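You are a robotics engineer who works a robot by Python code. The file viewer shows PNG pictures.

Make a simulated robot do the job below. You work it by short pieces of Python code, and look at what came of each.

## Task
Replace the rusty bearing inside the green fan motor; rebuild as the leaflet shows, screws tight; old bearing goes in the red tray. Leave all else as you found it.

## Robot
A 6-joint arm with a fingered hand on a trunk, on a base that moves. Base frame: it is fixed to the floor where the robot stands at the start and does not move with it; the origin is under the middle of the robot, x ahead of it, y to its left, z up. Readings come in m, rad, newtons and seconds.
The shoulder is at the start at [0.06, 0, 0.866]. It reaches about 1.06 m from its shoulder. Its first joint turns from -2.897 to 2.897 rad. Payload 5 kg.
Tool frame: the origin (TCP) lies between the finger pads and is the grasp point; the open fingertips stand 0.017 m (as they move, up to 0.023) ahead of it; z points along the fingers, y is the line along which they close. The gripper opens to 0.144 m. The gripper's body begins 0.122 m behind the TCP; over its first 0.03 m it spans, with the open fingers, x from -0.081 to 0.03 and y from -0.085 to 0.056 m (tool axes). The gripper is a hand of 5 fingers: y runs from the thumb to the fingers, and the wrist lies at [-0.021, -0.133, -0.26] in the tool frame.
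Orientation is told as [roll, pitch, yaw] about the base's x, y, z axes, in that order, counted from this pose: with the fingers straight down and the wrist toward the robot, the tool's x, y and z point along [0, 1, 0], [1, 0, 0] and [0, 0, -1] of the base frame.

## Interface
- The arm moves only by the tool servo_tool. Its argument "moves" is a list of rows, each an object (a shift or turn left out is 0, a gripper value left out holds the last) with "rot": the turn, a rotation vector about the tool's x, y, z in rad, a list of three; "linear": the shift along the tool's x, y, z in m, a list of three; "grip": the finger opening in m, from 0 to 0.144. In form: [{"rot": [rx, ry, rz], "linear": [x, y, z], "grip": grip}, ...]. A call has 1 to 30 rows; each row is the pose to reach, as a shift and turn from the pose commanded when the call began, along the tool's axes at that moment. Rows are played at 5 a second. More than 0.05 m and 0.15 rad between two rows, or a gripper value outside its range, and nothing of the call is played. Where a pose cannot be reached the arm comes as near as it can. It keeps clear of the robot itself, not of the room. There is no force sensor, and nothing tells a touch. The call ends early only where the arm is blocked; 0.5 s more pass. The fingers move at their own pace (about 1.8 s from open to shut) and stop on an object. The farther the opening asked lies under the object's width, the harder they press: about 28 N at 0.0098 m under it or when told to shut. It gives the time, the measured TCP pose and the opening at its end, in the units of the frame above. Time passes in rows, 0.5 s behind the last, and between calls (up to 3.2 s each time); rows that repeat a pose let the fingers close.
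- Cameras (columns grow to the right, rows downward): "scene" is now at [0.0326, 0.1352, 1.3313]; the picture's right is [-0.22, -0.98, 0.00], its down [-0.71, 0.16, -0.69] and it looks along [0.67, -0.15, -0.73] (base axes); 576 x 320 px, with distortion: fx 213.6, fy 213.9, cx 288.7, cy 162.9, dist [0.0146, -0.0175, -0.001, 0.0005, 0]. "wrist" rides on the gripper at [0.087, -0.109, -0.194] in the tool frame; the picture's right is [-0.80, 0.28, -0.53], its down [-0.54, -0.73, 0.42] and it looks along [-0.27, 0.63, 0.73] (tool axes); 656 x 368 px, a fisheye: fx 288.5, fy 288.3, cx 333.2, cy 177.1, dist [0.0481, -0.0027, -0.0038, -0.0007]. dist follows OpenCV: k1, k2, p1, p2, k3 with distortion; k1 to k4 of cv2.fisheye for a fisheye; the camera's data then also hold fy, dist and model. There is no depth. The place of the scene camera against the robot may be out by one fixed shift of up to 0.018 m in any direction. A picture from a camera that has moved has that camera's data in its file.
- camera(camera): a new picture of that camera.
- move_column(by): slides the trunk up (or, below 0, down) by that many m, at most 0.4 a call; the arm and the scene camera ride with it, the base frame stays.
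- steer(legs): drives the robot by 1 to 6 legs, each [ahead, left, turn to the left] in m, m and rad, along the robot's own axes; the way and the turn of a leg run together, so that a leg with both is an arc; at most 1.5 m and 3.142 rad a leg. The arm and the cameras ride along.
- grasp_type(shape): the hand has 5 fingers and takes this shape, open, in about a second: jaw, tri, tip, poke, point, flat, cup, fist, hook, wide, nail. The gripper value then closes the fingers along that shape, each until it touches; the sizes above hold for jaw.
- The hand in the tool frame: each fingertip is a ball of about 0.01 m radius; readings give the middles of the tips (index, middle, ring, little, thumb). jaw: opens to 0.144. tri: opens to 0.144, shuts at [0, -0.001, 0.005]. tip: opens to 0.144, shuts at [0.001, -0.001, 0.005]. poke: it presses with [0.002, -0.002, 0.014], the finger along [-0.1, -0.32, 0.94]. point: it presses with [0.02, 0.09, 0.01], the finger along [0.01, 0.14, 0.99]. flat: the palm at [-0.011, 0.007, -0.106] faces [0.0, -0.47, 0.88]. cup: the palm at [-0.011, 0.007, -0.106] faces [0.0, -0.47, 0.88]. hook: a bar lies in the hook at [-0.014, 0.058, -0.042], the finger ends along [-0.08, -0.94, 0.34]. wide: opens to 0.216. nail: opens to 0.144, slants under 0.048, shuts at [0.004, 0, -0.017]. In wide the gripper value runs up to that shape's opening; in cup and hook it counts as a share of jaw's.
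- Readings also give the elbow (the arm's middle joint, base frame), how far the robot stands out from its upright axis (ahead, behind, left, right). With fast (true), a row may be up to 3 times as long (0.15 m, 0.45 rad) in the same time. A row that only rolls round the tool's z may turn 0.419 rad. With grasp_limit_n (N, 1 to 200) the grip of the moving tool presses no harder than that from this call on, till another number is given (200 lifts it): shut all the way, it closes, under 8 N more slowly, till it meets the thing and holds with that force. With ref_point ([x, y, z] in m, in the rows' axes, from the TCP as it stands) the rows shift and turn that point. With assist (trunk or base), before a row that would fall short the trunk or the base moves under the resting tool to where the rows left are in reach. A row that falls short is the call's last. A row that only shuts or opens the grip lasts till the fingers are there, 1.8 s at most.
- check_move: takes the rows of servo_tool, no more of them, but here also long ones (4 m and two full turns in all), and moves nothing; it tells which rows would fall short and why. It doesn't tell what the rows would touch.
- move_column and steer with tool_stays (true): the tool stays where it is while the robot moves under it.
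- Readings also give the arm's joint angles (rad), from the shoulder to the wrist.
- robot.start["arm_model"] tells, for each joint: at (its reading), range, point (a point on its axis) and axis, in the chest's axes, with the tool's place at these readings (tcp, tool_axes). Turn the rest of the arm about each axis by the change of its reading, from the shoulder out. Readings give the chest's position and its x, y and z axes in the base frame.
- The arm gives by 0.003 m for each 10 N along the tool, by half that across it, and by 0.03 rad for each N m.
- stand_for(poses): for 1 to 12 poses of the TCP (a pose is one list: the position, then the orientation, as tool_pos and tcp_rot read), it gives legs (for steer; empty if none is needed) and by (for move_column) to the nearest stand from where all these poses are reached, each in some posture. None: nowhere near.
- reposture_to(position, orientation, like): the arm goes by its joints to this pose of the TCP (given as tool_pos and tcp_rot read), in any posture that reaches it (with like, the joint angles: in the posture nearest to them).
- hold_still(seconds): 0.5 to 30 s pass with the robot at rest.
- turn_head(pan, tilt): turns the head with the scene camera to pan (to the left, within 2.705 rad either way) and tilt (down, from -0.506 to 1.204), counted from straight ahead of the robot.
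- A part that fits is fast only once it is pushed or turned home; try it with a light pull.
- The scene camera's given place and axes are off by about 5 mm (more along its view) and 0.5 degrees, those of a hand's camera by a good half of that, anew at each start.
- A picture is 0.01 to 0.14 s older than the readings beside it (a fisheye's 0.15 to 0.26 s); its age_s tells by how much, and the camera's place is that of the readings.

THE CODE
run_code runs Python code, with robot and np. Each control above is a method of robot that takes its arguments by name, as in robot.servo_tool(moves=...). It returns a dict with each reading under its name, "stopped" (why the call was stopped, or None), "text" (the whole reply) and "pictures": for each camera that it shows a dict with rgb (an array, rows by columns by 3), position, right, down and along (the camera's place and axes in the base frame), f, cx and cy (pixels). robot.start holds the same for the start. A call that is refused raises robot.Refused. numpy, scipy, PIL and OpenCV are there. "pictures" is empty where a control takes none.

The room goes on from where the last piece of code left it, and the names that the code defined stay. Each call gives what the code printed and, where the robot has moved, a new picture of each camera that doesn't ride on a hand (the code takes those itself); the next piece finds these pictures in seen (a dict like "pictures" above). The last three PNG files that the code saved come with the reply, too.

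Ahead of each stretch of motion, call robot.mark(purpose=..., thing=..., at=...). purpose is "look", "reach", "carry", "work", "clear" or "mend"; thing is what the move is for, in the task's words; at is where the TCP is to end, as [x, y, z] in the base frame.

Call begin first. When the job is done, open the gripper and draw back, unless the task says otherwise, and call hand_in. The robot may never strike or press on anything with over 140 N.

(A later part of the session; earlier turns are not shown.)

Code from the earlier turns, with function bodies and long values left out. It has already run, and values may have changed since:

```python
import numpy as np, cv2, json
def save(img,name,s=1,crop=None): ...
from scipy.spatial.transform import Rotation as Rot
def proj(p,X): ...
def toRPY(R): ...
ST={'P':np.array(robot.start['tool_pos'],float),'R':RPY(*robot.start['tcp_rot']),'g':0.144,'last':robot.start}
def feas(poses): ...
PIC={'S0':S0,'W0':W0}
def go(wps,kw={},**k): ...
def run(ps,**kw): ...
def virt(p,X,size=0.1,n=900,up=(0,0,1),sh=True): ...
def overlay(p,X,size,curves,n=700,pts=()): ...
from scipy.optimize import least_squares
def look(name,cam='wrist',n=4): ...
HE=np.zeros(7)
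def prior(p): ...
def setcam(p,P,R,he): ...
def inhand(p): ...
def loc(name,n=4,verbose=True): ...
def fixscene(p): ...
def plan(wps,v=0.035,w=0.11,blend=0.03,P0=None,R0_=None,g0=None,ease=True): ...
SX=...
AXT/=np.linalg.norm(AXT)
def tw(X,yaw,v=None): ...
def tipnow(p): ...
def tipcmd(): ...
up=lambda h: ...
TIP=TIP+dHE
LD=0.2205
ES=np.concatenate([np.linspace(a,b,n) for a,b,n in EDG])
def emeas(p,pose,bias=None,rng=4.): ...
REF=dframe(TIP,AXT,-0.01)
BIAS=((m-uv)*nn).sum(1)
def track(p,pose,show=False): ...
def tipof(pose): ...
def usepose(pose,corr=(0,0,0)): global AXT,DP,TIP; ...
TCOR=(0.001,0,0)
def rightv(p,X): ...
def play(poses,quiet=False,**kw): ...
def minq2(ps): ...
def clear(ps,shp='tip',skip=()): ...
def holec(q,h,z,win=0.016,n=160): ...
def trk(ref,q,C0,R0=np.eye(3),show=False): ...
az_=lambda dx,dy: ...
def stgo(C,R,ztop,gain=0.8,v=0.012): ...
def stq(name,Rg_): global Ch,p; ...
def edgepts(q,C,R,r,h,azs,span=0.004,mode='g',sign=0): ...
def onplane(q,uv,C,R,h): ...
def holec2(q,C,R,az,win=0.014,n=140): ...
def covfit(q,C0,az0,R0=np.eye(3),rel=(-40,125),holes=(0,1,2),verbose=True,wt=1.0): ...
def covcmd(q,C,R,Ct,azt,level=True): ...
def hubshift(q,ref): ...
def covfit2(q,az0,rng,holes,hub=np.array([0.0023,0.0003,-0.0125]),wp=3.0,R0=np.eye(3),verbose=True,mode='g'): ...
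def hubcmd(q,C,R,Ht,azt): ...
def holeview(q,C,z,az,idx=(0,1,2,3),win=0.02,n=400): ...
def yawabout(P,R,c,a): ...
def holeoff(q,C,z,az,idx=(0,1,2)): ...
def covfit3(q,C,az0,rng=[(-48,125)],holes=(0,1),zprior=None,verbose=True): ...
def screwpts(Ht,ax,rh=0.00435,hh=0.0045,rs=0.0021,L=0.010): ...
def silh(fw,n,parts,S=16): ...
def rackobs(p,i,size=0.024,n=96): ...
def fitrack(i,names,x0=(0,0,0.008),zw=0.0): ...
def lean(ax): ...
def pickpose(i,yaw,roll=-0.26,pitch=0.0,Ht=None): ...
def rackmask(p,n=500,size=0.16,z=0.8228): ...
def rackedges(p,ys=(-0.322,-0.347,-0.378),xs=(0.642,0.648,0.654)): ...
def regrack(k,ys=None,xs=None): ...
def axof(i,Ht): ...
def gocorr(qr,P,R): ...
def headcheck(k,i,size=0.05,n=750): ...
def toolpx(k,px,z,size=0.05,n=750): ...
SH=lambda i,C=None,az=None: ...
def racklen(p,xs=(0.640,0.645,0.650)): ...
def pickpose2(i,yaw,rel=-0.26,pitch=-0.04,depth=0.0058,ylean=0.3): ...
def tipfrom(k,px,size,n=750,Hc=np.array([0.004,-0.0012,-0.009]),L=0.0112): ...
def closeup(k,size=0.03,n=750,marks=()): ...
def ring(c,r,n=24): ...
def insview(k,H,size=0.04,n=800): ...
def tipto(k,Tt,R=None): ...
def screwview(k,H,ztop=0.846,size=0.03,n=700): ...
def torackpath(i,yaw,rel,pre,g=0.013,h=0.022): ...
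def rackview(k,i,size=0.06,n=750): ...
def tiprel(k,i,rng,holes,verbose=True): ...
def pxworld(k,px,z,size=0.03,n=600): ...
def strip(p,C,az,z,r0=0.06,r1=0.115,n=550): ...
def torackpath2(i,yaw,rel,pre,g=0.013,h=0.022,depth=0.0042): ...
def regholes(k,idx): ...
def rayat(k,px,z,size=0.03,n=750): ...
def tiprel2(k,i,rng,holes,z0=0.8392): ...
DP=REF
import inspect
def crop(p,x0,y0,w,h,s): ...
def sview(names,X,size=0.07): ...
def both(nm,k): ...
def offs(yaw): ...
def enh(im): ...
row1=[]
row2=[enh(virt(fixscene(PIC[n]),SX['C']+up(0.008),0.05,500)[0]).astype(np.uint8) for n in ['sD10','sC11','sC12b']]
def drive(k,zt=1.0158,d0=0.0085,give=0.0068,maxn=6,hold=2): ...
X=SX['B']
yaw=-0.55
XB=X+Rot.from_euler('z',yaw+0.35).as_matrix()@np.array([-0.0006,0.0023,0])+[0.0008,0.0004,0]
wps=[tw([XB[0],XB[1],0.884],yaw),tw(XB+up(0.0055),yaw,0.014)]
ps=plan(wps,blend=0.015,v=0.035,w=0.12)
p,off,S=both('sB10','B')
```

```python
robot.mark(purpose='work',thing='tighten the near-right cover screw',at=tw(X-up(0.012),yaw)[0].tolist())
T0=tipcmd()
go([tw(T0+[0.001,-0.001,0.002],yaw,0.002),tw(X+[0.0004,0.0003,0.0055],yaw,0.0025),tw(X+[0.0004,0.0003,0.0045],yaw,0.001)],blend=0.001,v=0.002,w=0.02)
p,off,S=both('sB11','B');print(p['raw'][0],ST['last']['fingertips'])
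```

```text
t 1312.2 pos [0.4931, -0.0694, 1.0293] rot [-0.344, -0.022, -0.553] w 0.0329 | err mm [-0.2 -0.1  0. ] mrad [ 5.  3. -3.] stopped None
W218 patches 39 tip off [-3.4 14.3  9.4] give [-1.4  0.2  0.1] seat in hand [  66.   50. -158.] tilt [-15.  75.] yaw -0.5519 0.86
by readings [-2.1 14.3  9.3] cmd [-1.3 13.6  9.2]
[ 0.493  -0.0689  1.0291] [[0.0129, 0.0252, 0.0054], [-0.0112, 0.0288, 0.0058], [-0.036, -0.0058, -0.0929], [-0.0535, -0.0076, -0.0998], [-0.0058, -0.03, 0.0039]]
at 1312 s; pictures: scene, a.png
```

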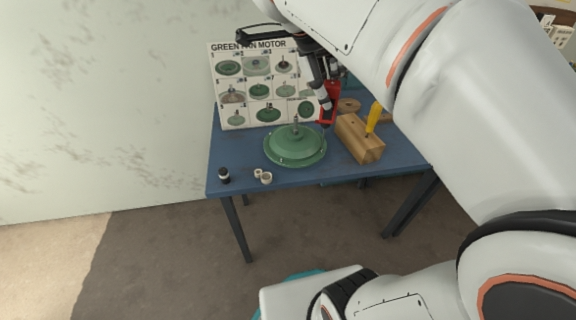

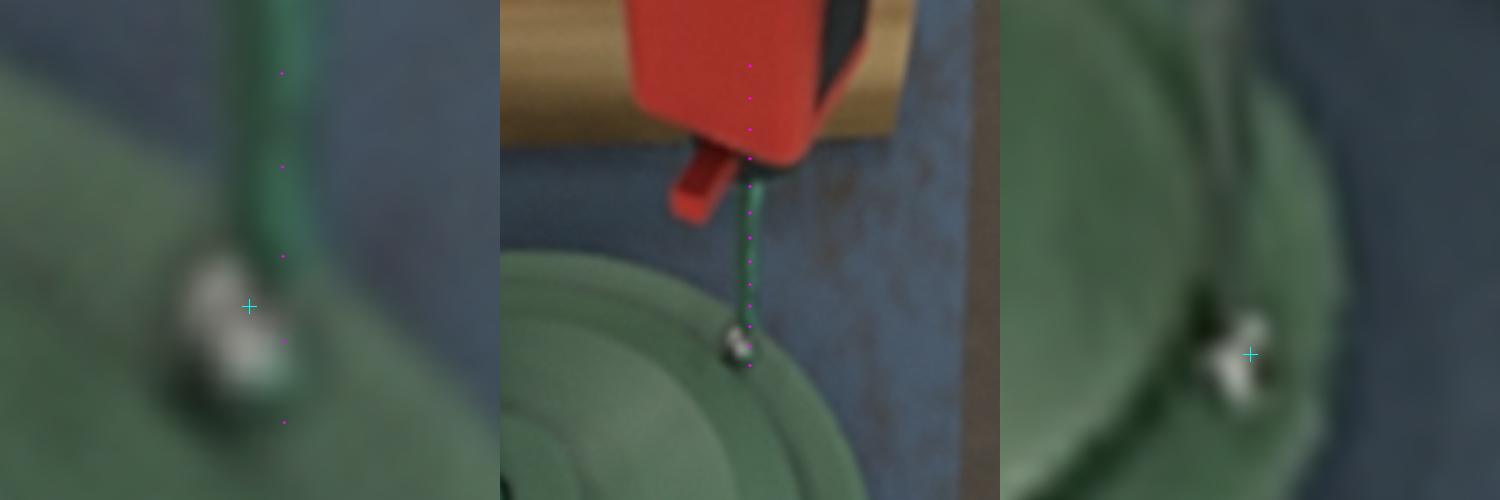

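```python
c0=np.array([0.025,0,0.08]);u0=-PIC['W214']['dp'][1][:,2]
ims=[]
for n in ['W214','W216','W217','W218']:
    q=inhand(PIC[n]);im,bk,fw=virt(q,c0,0.16,500,up=u0);im=np.ascontiguousarray(im);dp=PIC[n]['dp']
    for Y in fw(dp[0]+ES@dp[1].T): cv2.circle(im,(int(Y[0]*16),int(Y[1]*16)),12,(0,255,255),-1,cv2.LINE_AA,4)
    for Y in fw(np.array([tipof(dp)-dp[1][:,2]*t for t in np.linspace(0,0.1,11)])): cv2.circle(im,(int(Y[0]*16),int(Y[1]*16)),14,(255,0,255),-1,cv2.LINE_AA,4)
    ims.append(im);print(n,np.round(tipof(dp)*1000,1),np.round(dp[0]*1000,1),PIC[n]['tips'][[0,1,4]].tolist())
save(np.vstack([np.hstack(ims[:2]),np.hstack(ims[2:])]),'a.png')
save(np.hstack([virt(fixscene(PIC[n]),X+up(0.08),0.25,700)[0] for n in ['sB10','sB11']]),'b.png')
```

```text
W214 [ 54.2   3.3 167.7] [-15.9  -1.6 -41.2] [[0.0114, 0.027, 0.0062], [-0.0146, 0.0265, 0.0054], [-0.0003, -0.0299, 0.0042]]
W216 [ 56.1   1.6 165.9] [-18.6  -1.4 -41.5] [[0.0121, 0.0255, 0.0048], [-0.0123, 0.0276, 0.006], [-0.0023, -0.0299, 0.0044]]
W217 [ 54.2  -3.5 168.3] [-20.6   2.1 -39. ] [[0.0121, 0.0255, 0.0048], [-0.0131, 0.0288, 0.006], [-0.0058, -0.03, 0.0039]]
W218 [ 62.4 -11.8 160.2] [-23.8   4.  -42.2] [[0.0129, 0.0252, 0.0054], [-0.0112, 0.0288, 0.0058], [-0.0058, -0.03, 0.0039]]
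at 1312 s; pictures: a.png, b.png
```

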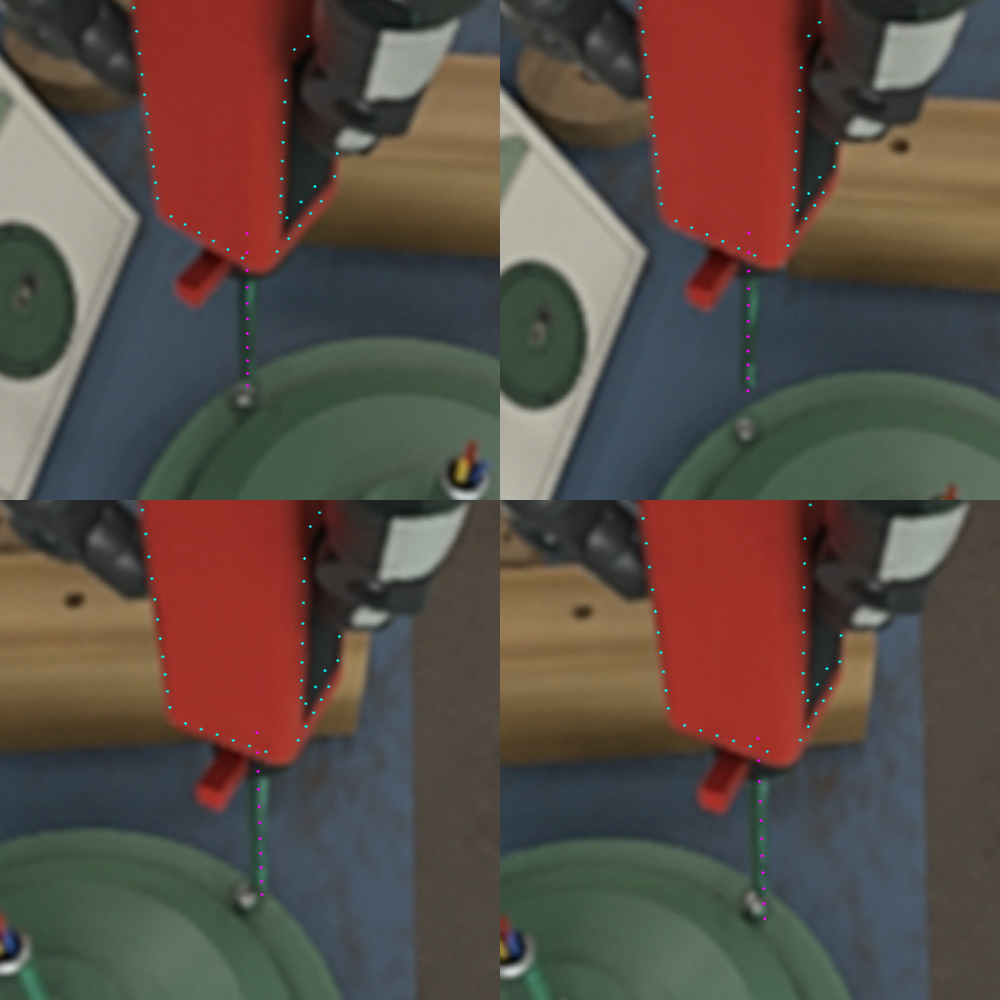

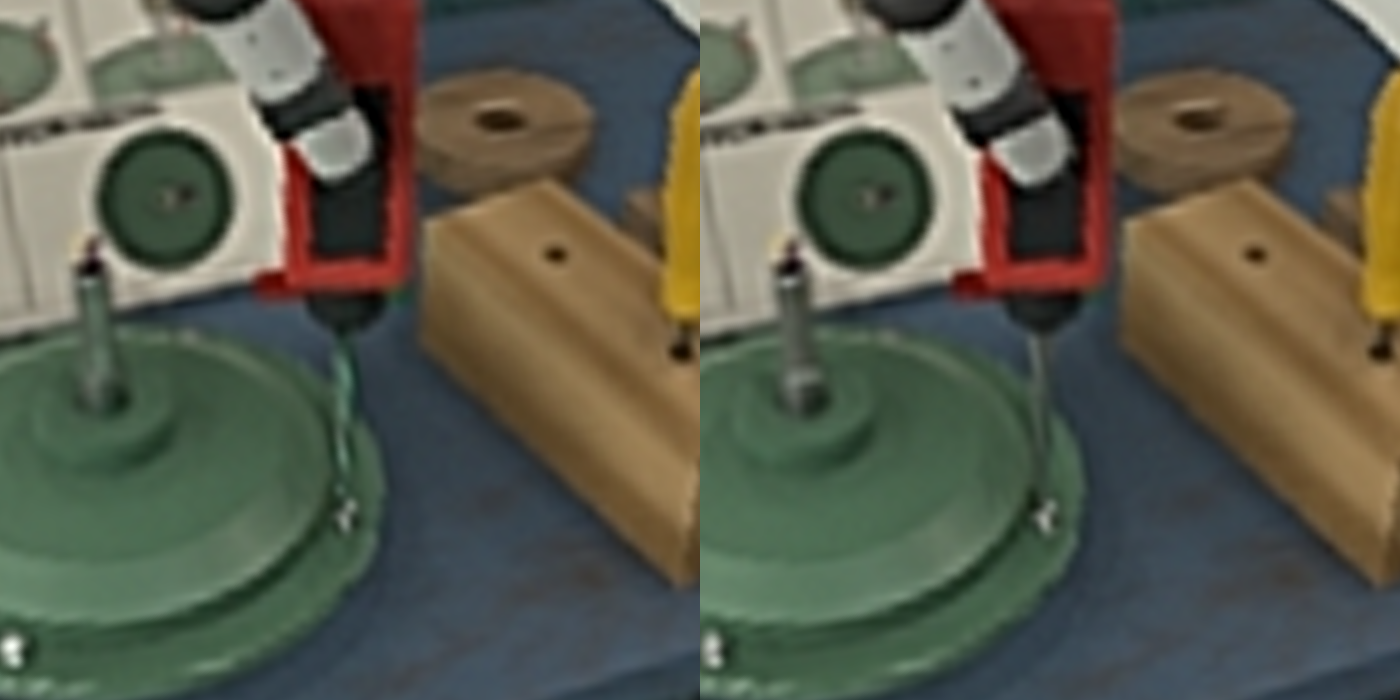

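```python
def track2(p,pose,ry=-0.015,sy=0.006):
    q=inhand(p)
    for rng in (6.,3.,2.):
        m,nn,uv,w=emeas(p,pose,BIAS,rng);ok=np.abs(w)>5
        def mk(d):
            Rr=Rot.from_rotvec(d[3:]).as_matrix()@pose[1];return pose[0]+pose[1][:,2]*.045+d[:3]-Rr[:,2]*.045,Rr
        def res(d):
            o,Rr=mk(d);e=((proj(q,o+ES@Rr.T)-m)*nn).sum(1)+BIAS
            g=(o+Rr[:,2]*.045)-(REF[0]+REF[1][:,2]*.045)
            a=(Rr[:,2]-REF[1][:,2])@REF[1][:,0]
            e=e*ok/0.12;e=np.sign(e)*2*np.sqrt(np.log1p((e/2)**2))
            return np.r_[e,g[1]/0.0005,d[3:]/0.1,(a-ry)/sy]
        s=least_squares(res,np.zeros(6),x_scale=[1e-3]*3+[1e-2]*3);pose=mk(s.x)
    return pose,np.median(np.abs(s.fun))
for n in ['W208','W212','W214','W215','W216','W217','W218']:
    dp0=PIC[n]['dp'] if n!='W218' else PIC['W217']['dp']
    dp,e=track2(PIC[n],dp0,sy=0.002);print(n,np.round(tipof(dp)*1000,1),np.round(Rot.from_matrix(REF[1].T@dp[1]).as_rotvec()*1000),round(e,2),round((dp0[1][:,2]-REF[1][:,2])@REF[1][:,0]*1000))
usepose(dp,TCOR);PIC['W218']['dp']=dp
print(np.round((tipnow(PIC['W218'])-X)*1000,1),np.round((tipcmd()-X)*1000,1),ST['R']@AXT)
P=ST['P'].copy();R=ST['R']
run([(P+d,R,None) for d in ([0.0016,-0.0018,-0.0003],[0.0021,-0.0024,-0.0012],[0.0021,-0.0024,-0.002])])
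track0=track
def track(p,pose): return track2(p,pose,sy=0.003)
p,off,S=both('sB12','B');print(p['raw'][0])
```

```text
W208 [ 55.4  -1.8 169.4] [ 21. -21.  17.] 0.92 -41
W212 [ 57.   -0.8 168.1] [  8. -17.  26.] 0.69 -21
W214 [ 55.8   2.1 168.7] [ -9. -20.  21.] 0.71 -35
W215 [ 57.5  -0.1 166.6] [ -2. -13.   4.] 0.45 -11
W216 [ 56.1   1.5 166.3] [-12. -13. -99.] 0.83 -13
W217 [ 54.   -3.4 168.1] [  23.  -13. -147.] 0.64 -12
W218 [ 55.   -4.9 166.1] [  26.  -11. -149.] 0.84 -12
[-2.2  3.1  6.4] [-0.   2.4  6.3] [-0.0008 -0.0001 -1.    ]
t 1313.0 pos [0.4942, -0.0715, 1.027] rot [-0.344, -0.022, -0.553] w 0.0334 | err mm [-1.2  0.2 -0.3] mrad [ 5.  3. -3.] stopped None
W219 patches 38 tip off [1.4 1.  5.8] give [-1.   0.2  0.8] seat in hand [  21.   -7. -131.] tilt [2. 4.] yaw -0.551 0.87
by readings [1.2 1.1 4.8] cmd [3.  0.1 5. ]
[ 0.4958 -0.072   1.0261]
at 1313 s; pictures: scene, a.png
```

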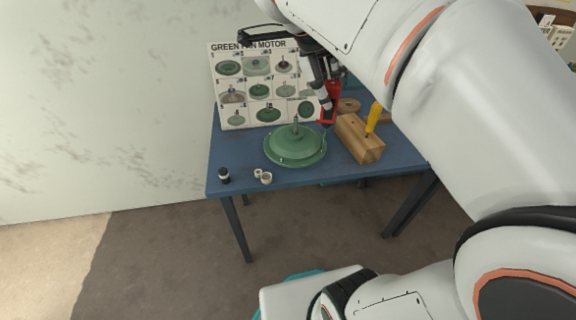

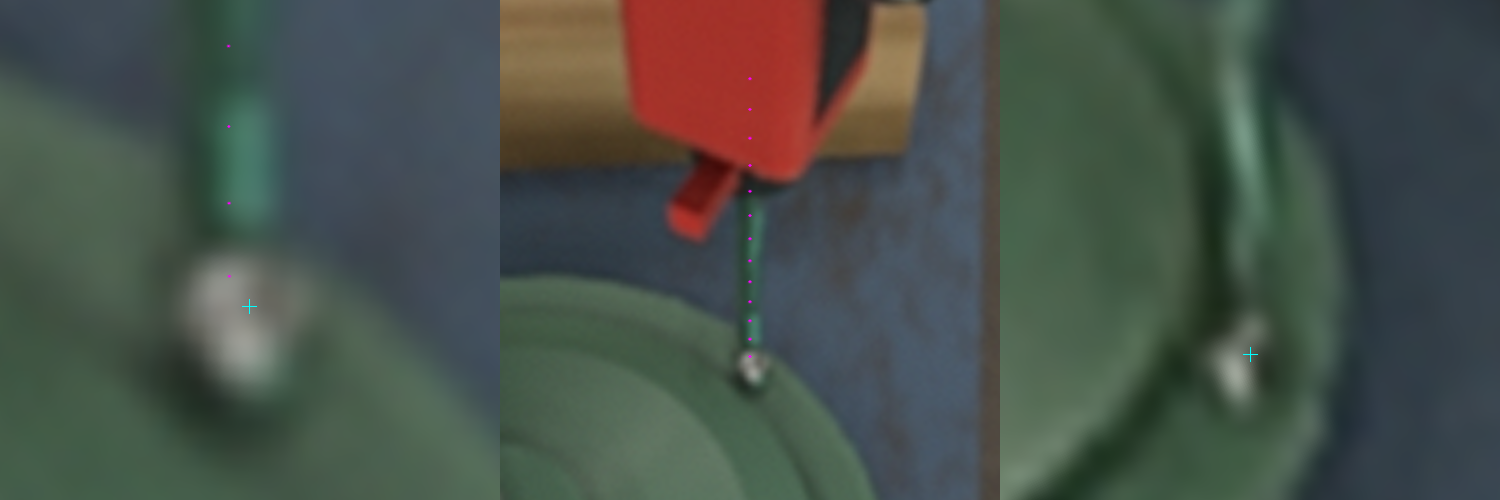

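```python
P=ST['P'].copy();R=ST['R']
run([(P+d,R,None) for d in ([-0.001,0.0012,-0.0005],[-0.001,0.0012,-0.002],[-0.001,0.0012,-0.004],[-0.001,0.0012,-0.0055])])
p,off,S=both('sB13','B');print(p['raw'][0])
```

```text
t 1314.0 pos [0.4935, -0.0702, 1.0217] rot [-0.344, -0.022, -0.553] w 0.0334 | err mm [-0.9  0.3 -0.1] mrad [ 5.  3. -3.] stopped None
W220 patches 37 tip off [-0.   0.2 -0.7] give [-1.1 -0.7  1. ] seat in hand [  24.   -9. -137.] tilt [-1.  4.] yaw -0.5523 1.28
by readings [ 0.1  1.4 -1.8] cmd [ 1.6  0.4 -1.7]
[ 0.4944 -0.0716  1.02  ]
at 1314 s; pictures: scene, a.png
```

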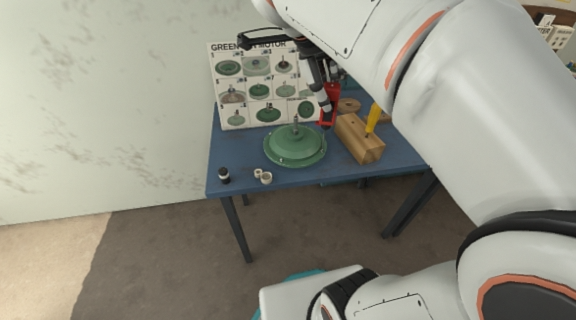

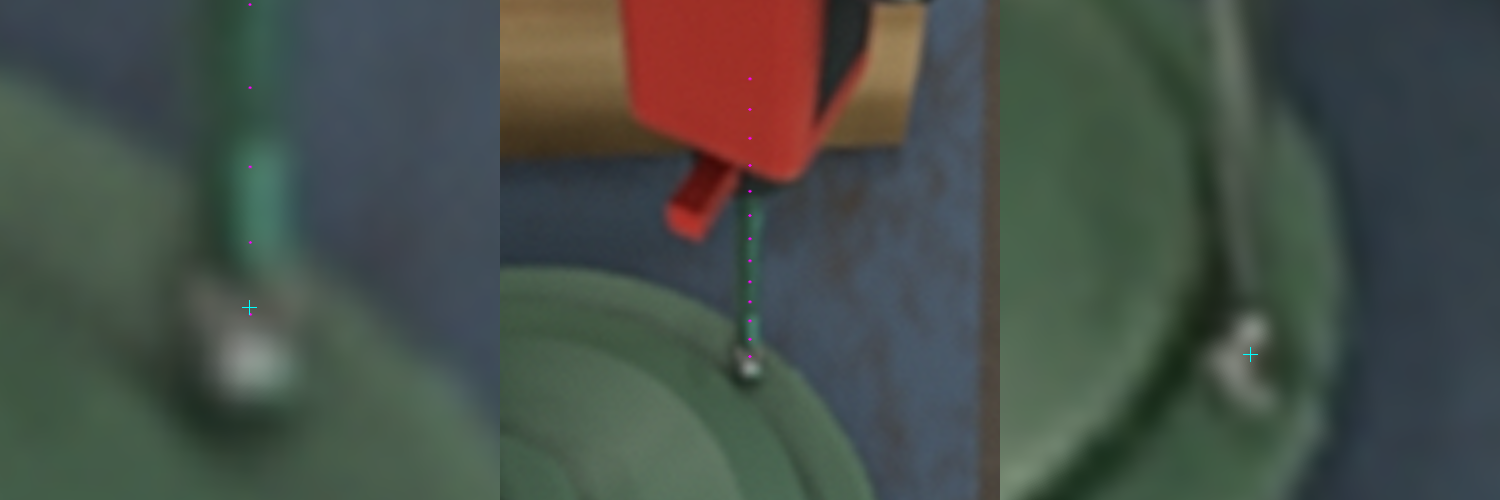

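```python
ST['P']=ST['P'].copy()
src=inspect.getsource(drive).replace("def drive(k,","def drive(k,dxy=(0,0),").replace("P=ST['P'].copy();R","P=ST['P']+[*dxy,0];R")
exec(src)
sh=drive('B',dxy=(0,0.0006),zt=1.0152)
p,off,S=both('sB14','B')
```

```text
t 1319.4 pos [0.4922, -0.0707, 1.0599] rot [-0.345, -0.025, -0.551] w 0.034 | err mm [-2.2 -0.8  0.4] mrad [ 2.  1. -1.] stopped None
(1315.1, np.float64(1.0167), np.float64(3.5), -0.551, [0.4937, -0.0704])
(1316.4, np.float64(1.0153), np.float64(7.2), -0.549, [0.4946, -0.0693])
(1317.7, np.float64(1.0144), np.float64(5.8), -0.55, [0.4949, -0.0695])
tip [-1.  -0.1 -6.2] seat [  35.   -8. -152.] 0.95
tip [-0.8  1.6 -6.1] seat [  41.   -6. -160.] 0.77
tip [ 0.1 -1.2 -8.5] seat [  32.  -11. -178.] 0.77
W221 patches 48 tip off [ 6.7 -3.  36.1] give [-1.8 -1.3  0.6] seat in hand [-21. -13. -60.] tilt [ 39. -21.] yaw -0.5509 1.06
by readings [ 6.  -2.6 35.9] cmd [ 8.5 -2.2 35.5]
at 1319 s; pictures: scene, b.png, a.png
```

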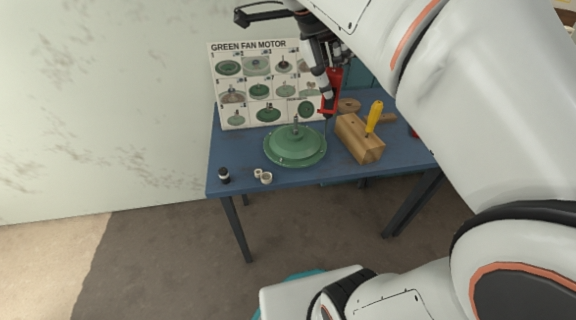

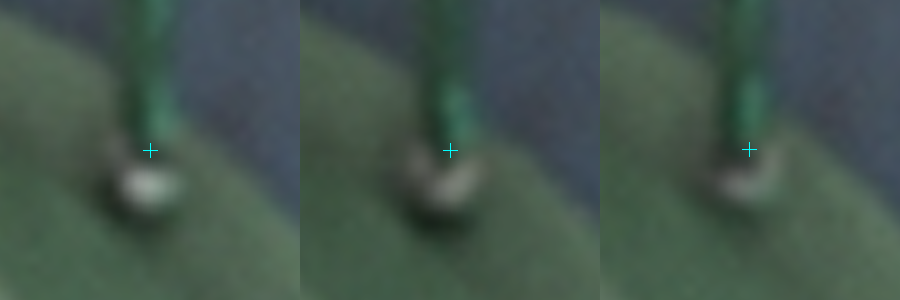

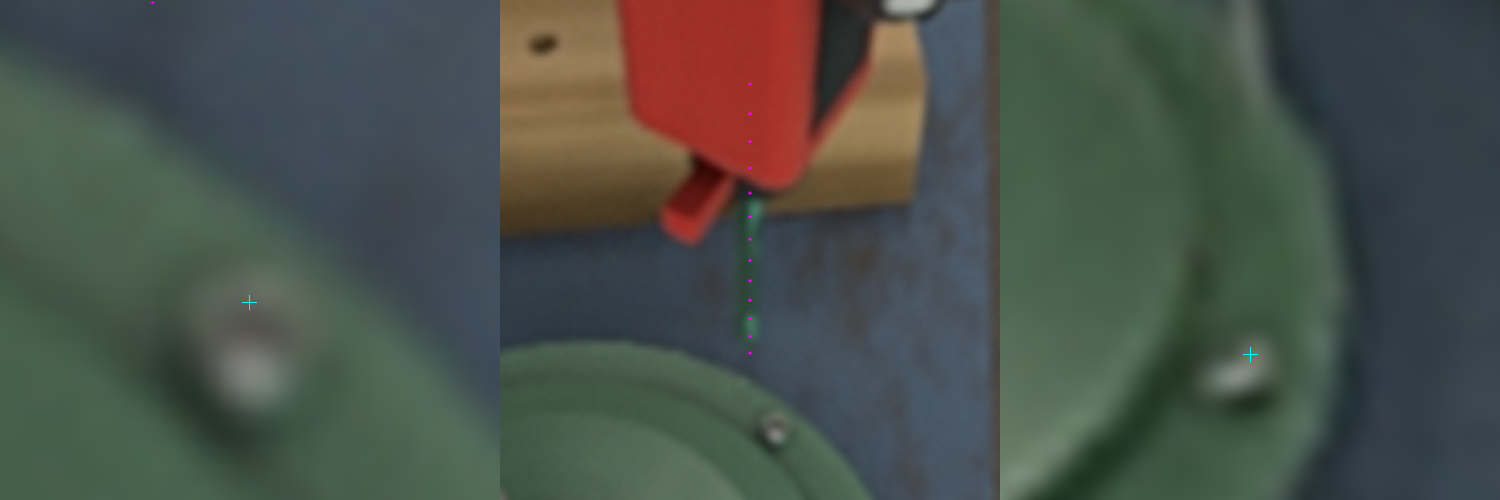

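```python
for n in ['W212','Dp','W215','Cd0','Cd1','Cd2','W216','W220','Bd0','Bd1','Bd2','W221']:
    z=PIC[n];e=lambda R:np.round(Rot.from_matrix(R@z['cmd'][1].T).as_rotvec()*1000,1)
    print(n,e(z['raw'][1]),e(z['Rt']),round(z['raw'][0][2],4),round(z['tcp'][2],4),round(z['cmd'][0][2],4),z['tips'][[0,1,4],:2].tolist())
```

```text
W212 [ 1.1  1.2 -3.2] [ 0.8  3.6 -4.1] 1.0186 1.0198 1.0181 [[0.0116, 0.0278], [-0.0129, 0.0269], [0.0007, -0.0288]]
Dp [-3.7 -6.   6.7] [ 0.  -5.6  3.9] 1.0153 1.0156 1.0106 [[0.0125, 0.0263], [-0.0136, 0.0268], [-0.0022, -0.0301]]
W215 [ 0.3 -3.6 -4.5] [ 1.1 -1.6 -3.3] 1.0214 1.0218 1.022 [[0.0114, 0.027], [-0.0135, 0.0271], [-0.0015, -0.0298]]
Cd0 [-3.5 -8.7 -1.9] [ -3.7 -10.4  -3.3] 1.0202 1.0204 1.0135 [[0.0129, 0.026], [-0.013, 0.027], [-0.0017, -0.0294]]
Cd1 [-2.4 -7.  -4. ] [-0.8 -6.2 -2.3] 1.0154 1.0175 1.0117 [[0.0121, 0.0273], [-0.013, 0.027], [-0.0007, -0.0299]]
Cd2 [-7.5 -8.1  6.2] [-5.9 -2.9  3.8] 1.0153 1.0156 1.0096 [[0.0121, 0.0255], [-0.0131, 0.0273], [-0.0044, -0.0301]]
W216 [-0.9  2.  -0.7] [2.6 4.3 0.7] 1.0588 1.0591 1.0601 [[0.0121, 0.0255], [-0.0123, 0.0276], [-0.0023, -0.0299]]
W220 [ 2.1  3.  -2.1] [ 4.7  3.4 -2.9] 1.02 1.0217 1.0218 [[0.0118, 0.0257], [-0.0122, 0.0273], [-0.0058, -0.03]]
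Bd0 [-2.2 -0.8  0.7] [-0.8  2.1 -1. ] 1.0168 1.0167 1.0133 [[0.0118, 0.0257], [-0.0122, 0.0276], [-0.006, -0.03]]
Bd1 [-3.3 -3.8  1.2] [-1.  -0.1  1. ] 1.015 1.0157 1.0081 [[0.0118, 0.0257], [-0.0121, 0.0286], [-0.006, -0.03]]
Bd2 [-4.1 -0.4  6.1] [-0.5  0.7  0. ] 1.013 1.0157 1.0085 [[0.0124, 0.0243], [-0.0124, 0.0283], [-0.006, -0.03]]
W221 [ 0.2  1.4 -1.8] [ 2.3  1.4 -0.9] 1.0589 1.0599 1.0595 [[0.0125, 0.0252], [-0.0125, 0.0271], [-0.0028, -0.0312]]
at 1319 s; pictures: none, as the robot has not moved
```

```python
SX['B'][2]=0.8435
X=SX['A'];yaw=-0.55
XA=X+[0.001,0.0012,0]
wps=[tw([XA[0],XA[1],0.884],yaw),tw(XA+up(0.0075),yaw,0.012)]
ps=plan(wps,blend=0.015,v=0.035,w=0.12);print(feas(ps),minq2(ps));clear(ps,'tri',skip=('red',))
robot.mark(purpose='carry',thing='driver to the near-left cover screw',at=ps[-1][0].tolist())
run(ps)
p,off,S=both('sA10','A');print(p['raw'][0],rightv(p,X),rightv(S,X))
```

```text
(np.float64(2.6304159792528443e-06), np.float64(0.10701827629152452), np.float64(0.07895501896295162), array([-0.5003, -0.1344,  0.    ,  1.6438, -1.3091,  1.8987,  0.3016])) -0.23005898082480516
leaf 35 mm@0 [-21, -133, -260]
t 1321.5 pos [0.4812, 0.065, 1.0315] rot [-0.349, 0.02, -0.552] w 0.0333 | err mm [-1.6 -0.8 -0.2] mrad [-1.  2. -2.] stopped None
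W222 patches 63 tip off [-4.5  1.7  9.3] give [-1.3 -0.2  0.3] seat in hand [   0.  -18. -122.] tilt [-20.   4.] yaw -0.5507 0.87
by readings [-5.4  1.1  8.8] cmd [-3.3  2.1  9. ]
[0.4814 0.065  1.0307] [-0.9989 -0.0477] [-0.1674 -0.9859]
at 1322 s; pictures: scene, a.png
```

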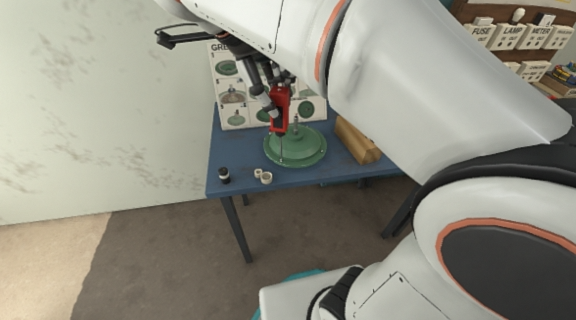

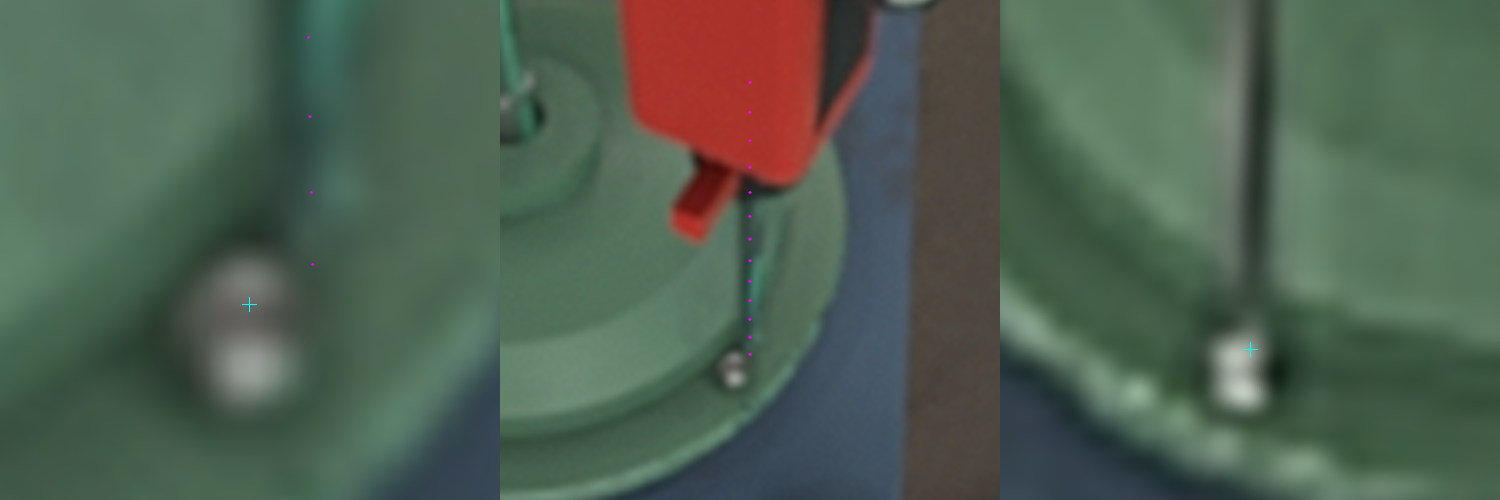

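```python
robot.mark(purpose='work',thing='tighten the near-left cover screw',at=(ST['P']+[0.0046,-0.0005,-0.021]).tolist())
P=ST['P'].copy();R=ST['R']
run([(P+d,R,None) for d in ([0.002,-0.0002,-0.001],[0.004,-0.0004,-0.003],[0.0046,-0.0005,-0.005])])
p,off,S=both('sA11','A');print(p['raw'][0])
```

```text
t 1322.6 pos [0.4865, 0.0643, 1.0267] rot [-0.347, 0.022, -0.552] w 0.0333 | err mm [-0.9 -1.   0. ] mrad [ 2.  3. -2.] stopped None
W223 patches 63 tip off [0.7 0.5 4.3] give [-0.6 -0.8  0.4] seat in hand [   1.  -18. -123.] tilt [-21.   5.] yaw -0.5502 0.83
by readings [-0.3  0.8  3.9] cmd [1.2 1.5 3.9]
[0.4883 0.0634 1.0272]
at 1323 s; pictures: scene, a.png
```

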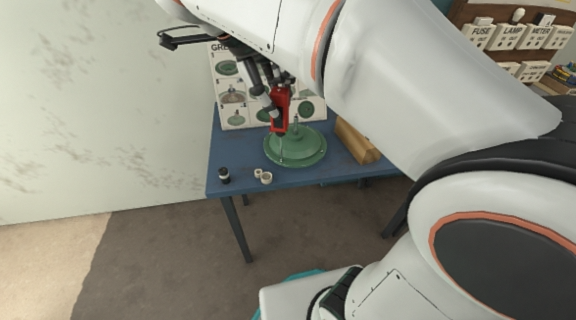

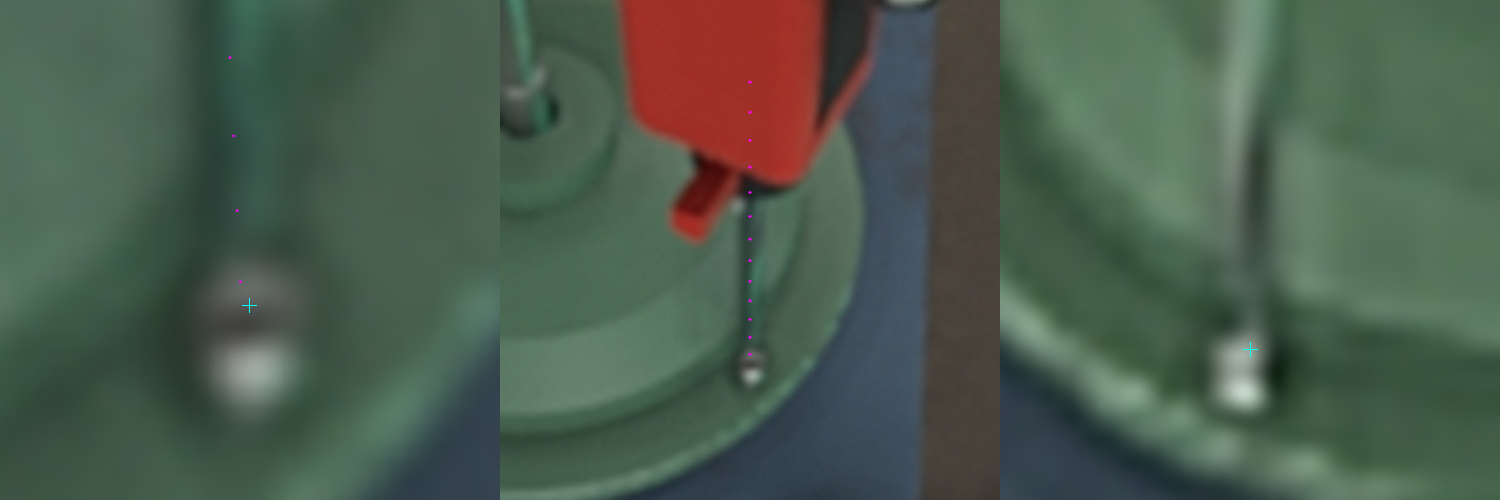

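```python
P=ST['P'].copy();R=ST['R']
run([(P+d,R,None) for d in ([-0.0005,0.0012,-0.0005],[-0.0005,0.0012,-0.002],[-0.0005,0.0012,-0.004],[-0.0005,0.0012,-0.0055])])
p,off,S=both('sA12','A');print(p['raw'][0])
```

```text
t 1323.6 pos [0.4867, 0.0664, 1.0204] rot [-0.347, 0.022, -0.552] w 0.0333 | err mm [-0.2 -0.1 -0.8] mrad [ 2.  3. -2.] stopped None
W224 patches 63 tip off [-1.7  3.  -0.2] give [-0.8 -0.2  0.5] seat in hand [   9.  -19. -147.] tilt [-28.   8.] yaw -0.5508 1.09
by readings [-1.8  3.5 -1.4] cmd [-1.   3.3 -0.7]
[0.488  0.0652 1.0203]
at 1324 s; pictures: scene, a.png
```

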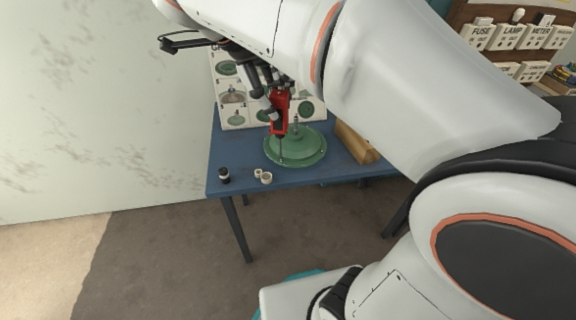

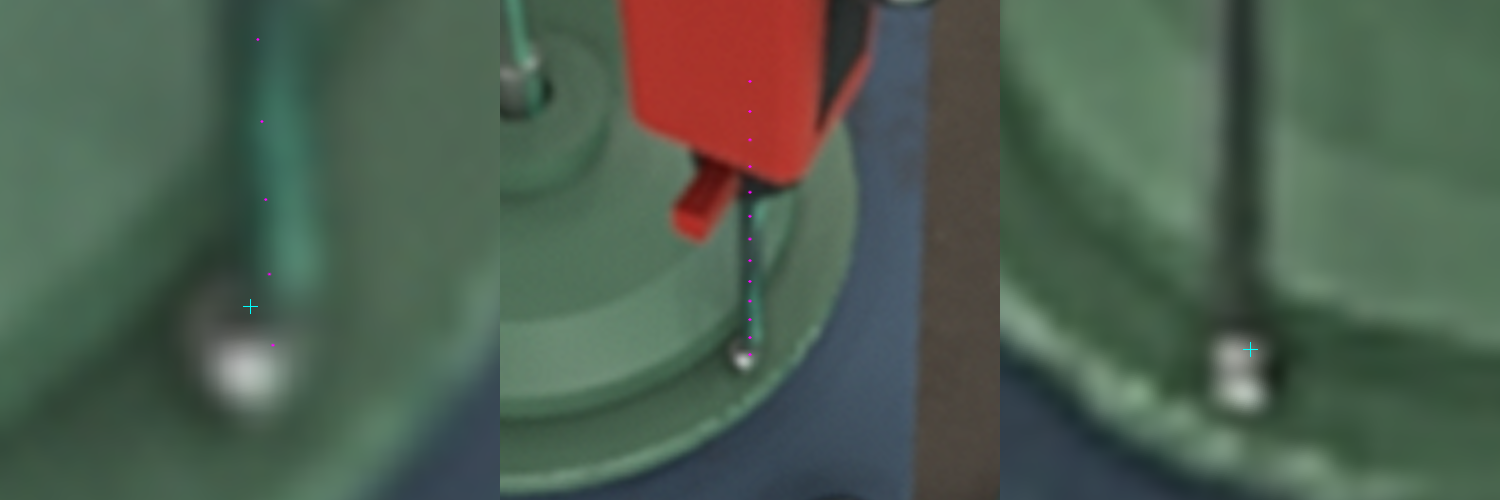

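```python
P=ST['P'].copy();R=ST['R']
run([(P+d,R,None) for d in ([0.0004,0,0.0015],[0.002,-0.0002,0.0015],[0.002,-0.0002,0.0],[0.002,-0.0002,-0.001])])
p,off,S=both('sA13','A');print(p['raw'][0])
```

```text
t 1324.6 pos [0.4888, 0.065, 1.0192] rot [-0.347, 0.022, -0.552] w 0.0333 | err mm [-0.1 -1.3 -1. ] mrad [ 2.  3. -2.] stopped None
W225 patches 63 tip off [ 1.2  2.3 -1.3] give [ 0.1 -0.7  0.5] seat in hand [  10.  -19. -148.] tilt [-29.   8.] yaw -0.5507 1.04
by readings [ 0.3  2.1 -2.7] cmd [ 1.   3.1 -1.8]
[0.4893 0.0653 1.0204]
at 1325 s; pictures: scene, a.png
```

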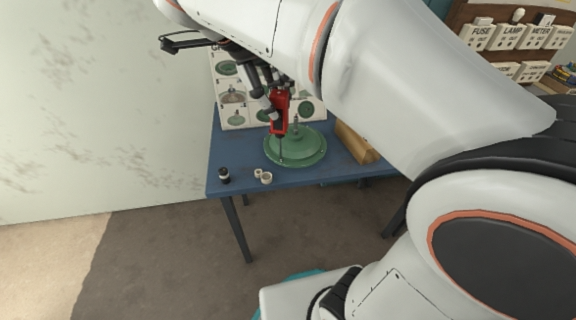

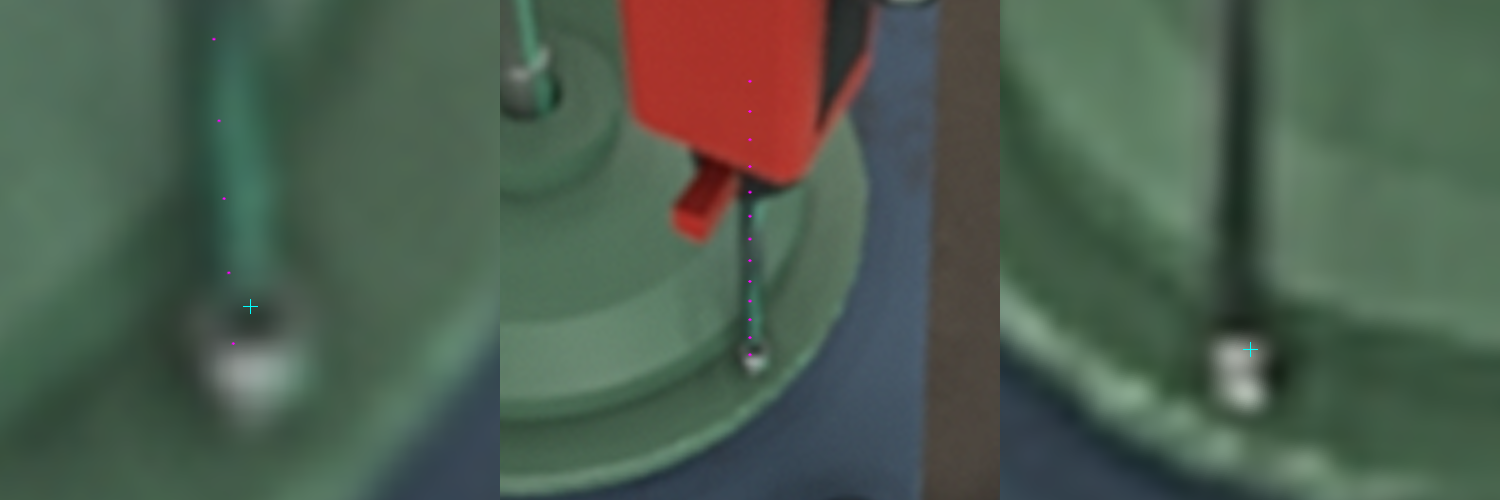

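```python
sh=drive('A',dxy=(-0.0006,0),zt=1.0145,d0=0.009,hold=3,maxn=5)
for i in range(len(sh)):
    z=sh[i];e=lambda R:np.round(Rot.from_matrix(R@z['cmd'][1].T).as_rotvec()*1000,1)
    print(e(z['raw'][1]),e(z['Rt']),round(z['raw'][0][2],4),round(z['tcp'][2],4))
p,off,S=both('sA14','A')
```

```text
t 1331.3 pos [0.4871, 0.0654, 1.0567] rot [-0.346, 0.02, -0.55] w 0.0337 | err mm [-1.2 -0.9 -1.3] mrad [ 1.  1. -0.] stopped None
(1325.5, np.float64(1.0163), np.float64(5.2), -0.552, [0.4905, 0.0672])
(1326.8, np.float64(1.0156), np.float64(7.9), -0.549, [0.4892, 0.0667])
(1328.2, np.float64(1.0133), np.float64(4.5), -0.547, [0.4877, 0.0657])
(1329.7, np.float64(1.013), np.float64(6.5), -0.545, [0.4887, 0.0658])
tip [ 0.9  1.2 -5.2] seat [  24.  -17. -191.] 1.31
tip [ 0.3  0.4 -5.8] seat [  18.  -19. -186.] 1.37
tip [-0.7  0.3 -7.7] seat [  12.  -19. -188.] 1.33
tip [ 0.   0.2 -7.6] seat [  23.  -22. -168.] 1.18
[-4.1 -7.6  0.1] [-5.9 -5.2 -2. ] 1.0169 1.0158
[-3.3 -4.2  0.6] [-3.2 -4.5  1. ] 1.016 1.0152
[-3.1 -2.7  5.7] [-1.1 -1.1  3. ] 1.0134 1.0131
[-4.  -5.9  6.8] [-1.4 -5.6  4.9] 1.0128 1.0132
W226 patches 67 tip off [ 0.3  3.9 30.8] give [-1.7  0.1 -4.9] seat in hand [  11.  -15. -118.] tilt [-27.  14.] yaw -0.5496 0.87
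by readings [ 0.2  3.  34.4] cmd [ 1.6  3.7 35.6]
at 1331 s; pictures: scene, b.png, a.png
```

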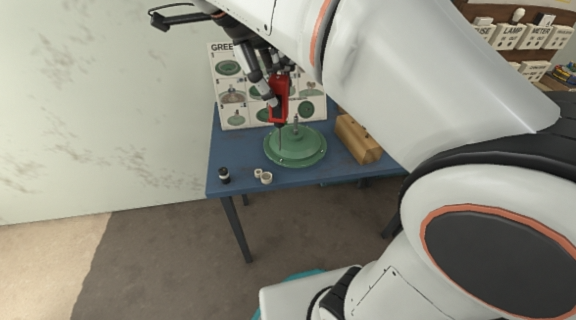

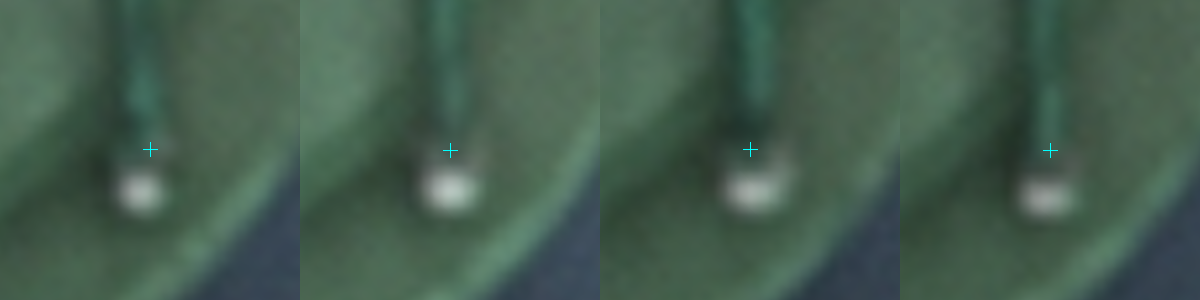

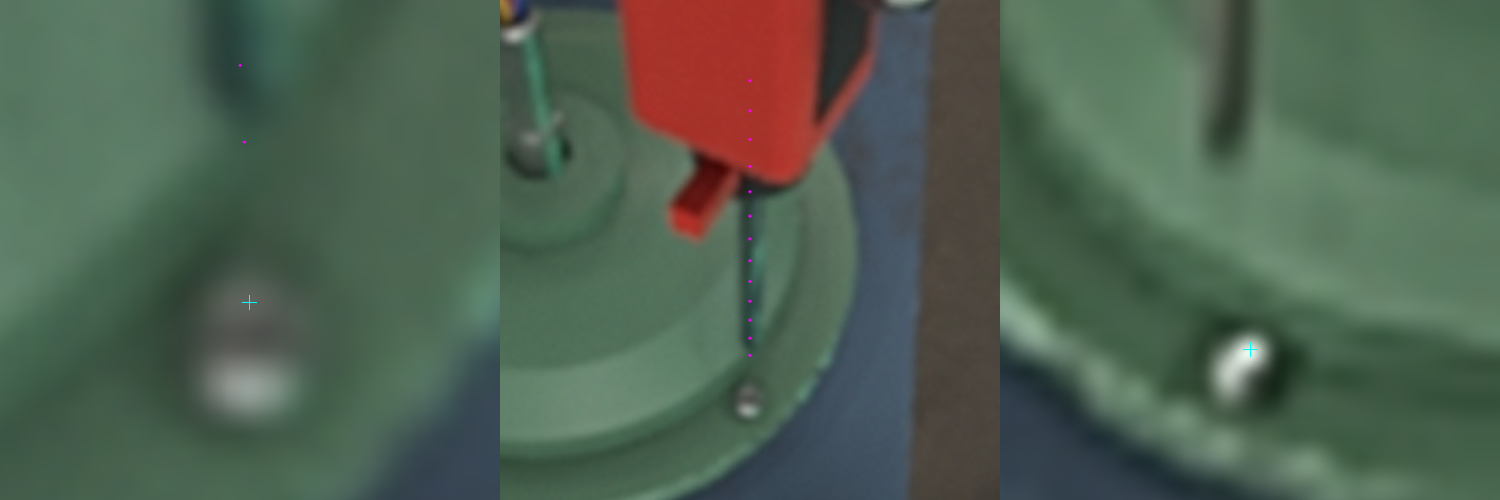

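```python
SX['A'][2]=0.8435
for i in list(range(28,41))+[201,202]:
    n='W%d'%i
    if n in PIC:
        z=PIC[n];s=''
        if 'dp' in z: s=(np.round(z['raw'][0]+z['raw'][1]@tipof(z['dp']),4),np.round(Rot.from_matrix(REF[1].T@z['dp'][1]).as_rotvec()*1000))
        print(n,np.round(z['cmd'][0],4),np.round(toRPY(z['cmd'][1]),3),np.round(z['raw'][0],4),np.round(z['q'],2),s)
save(np.vstack([np.hstack([PIC[n]['rgb'] for n in ['W31','W32']]),np.hstack([PIC[n]['rgb'] for n in ['W33','W226']])]),'a.png')
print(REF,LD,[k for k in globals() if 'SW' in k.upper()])
```

```text
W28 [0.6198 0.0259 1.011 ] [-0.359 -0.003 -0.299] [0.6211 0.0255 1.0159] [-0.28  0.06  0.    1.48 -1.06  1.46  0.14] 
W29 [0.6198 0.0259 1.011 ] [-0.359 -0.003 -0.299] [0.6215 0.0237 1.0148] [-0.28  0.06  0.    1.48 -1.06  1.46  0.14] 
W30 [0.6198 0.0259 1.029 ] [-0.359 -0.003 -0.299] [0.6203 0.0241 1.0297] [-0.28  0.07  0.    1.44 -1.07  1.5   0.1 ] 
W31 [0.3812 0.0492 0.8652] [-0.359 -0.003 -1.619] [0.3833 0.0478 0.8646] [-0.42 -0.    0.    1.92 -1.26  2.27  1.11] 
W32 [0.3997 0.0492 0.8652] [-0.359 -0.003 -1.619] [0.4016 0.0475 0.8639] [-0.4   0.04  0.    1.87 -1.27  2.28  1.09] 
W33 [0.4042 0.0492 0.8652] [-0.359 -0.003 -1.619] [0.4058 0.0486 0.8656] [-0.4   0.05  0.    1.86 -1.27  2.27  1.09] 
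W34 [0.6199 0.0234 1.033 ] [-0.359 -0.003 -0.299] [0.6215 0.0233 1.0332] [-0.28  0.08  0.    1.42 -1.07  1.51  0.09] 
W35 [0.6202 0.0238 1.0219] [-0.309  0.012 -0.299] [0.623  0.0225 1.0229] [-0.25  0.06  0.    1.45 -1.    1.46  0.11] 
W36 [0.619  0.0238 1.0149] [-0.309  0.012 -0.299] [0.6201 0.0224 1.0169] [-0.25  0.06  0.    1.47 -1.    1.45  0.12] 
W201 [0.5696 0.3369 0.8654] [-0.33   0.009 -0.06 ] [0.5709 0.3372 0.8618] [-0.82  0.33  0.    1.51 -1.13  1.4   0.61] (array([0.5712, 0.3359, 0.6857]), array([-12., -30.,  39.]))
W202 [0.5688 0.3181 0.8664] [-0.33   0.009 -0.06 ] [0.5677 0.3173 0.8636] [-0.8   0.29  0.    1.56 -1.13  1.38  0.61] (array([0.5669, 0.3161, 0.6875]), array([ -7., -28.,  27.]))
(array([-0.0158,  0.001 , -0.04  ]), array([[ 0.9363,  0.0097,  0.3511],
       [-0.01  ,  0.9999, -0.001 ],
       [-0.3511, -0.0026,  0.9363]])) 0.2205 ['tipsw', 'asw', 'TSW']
at 1331 s; pictures: a.png
```

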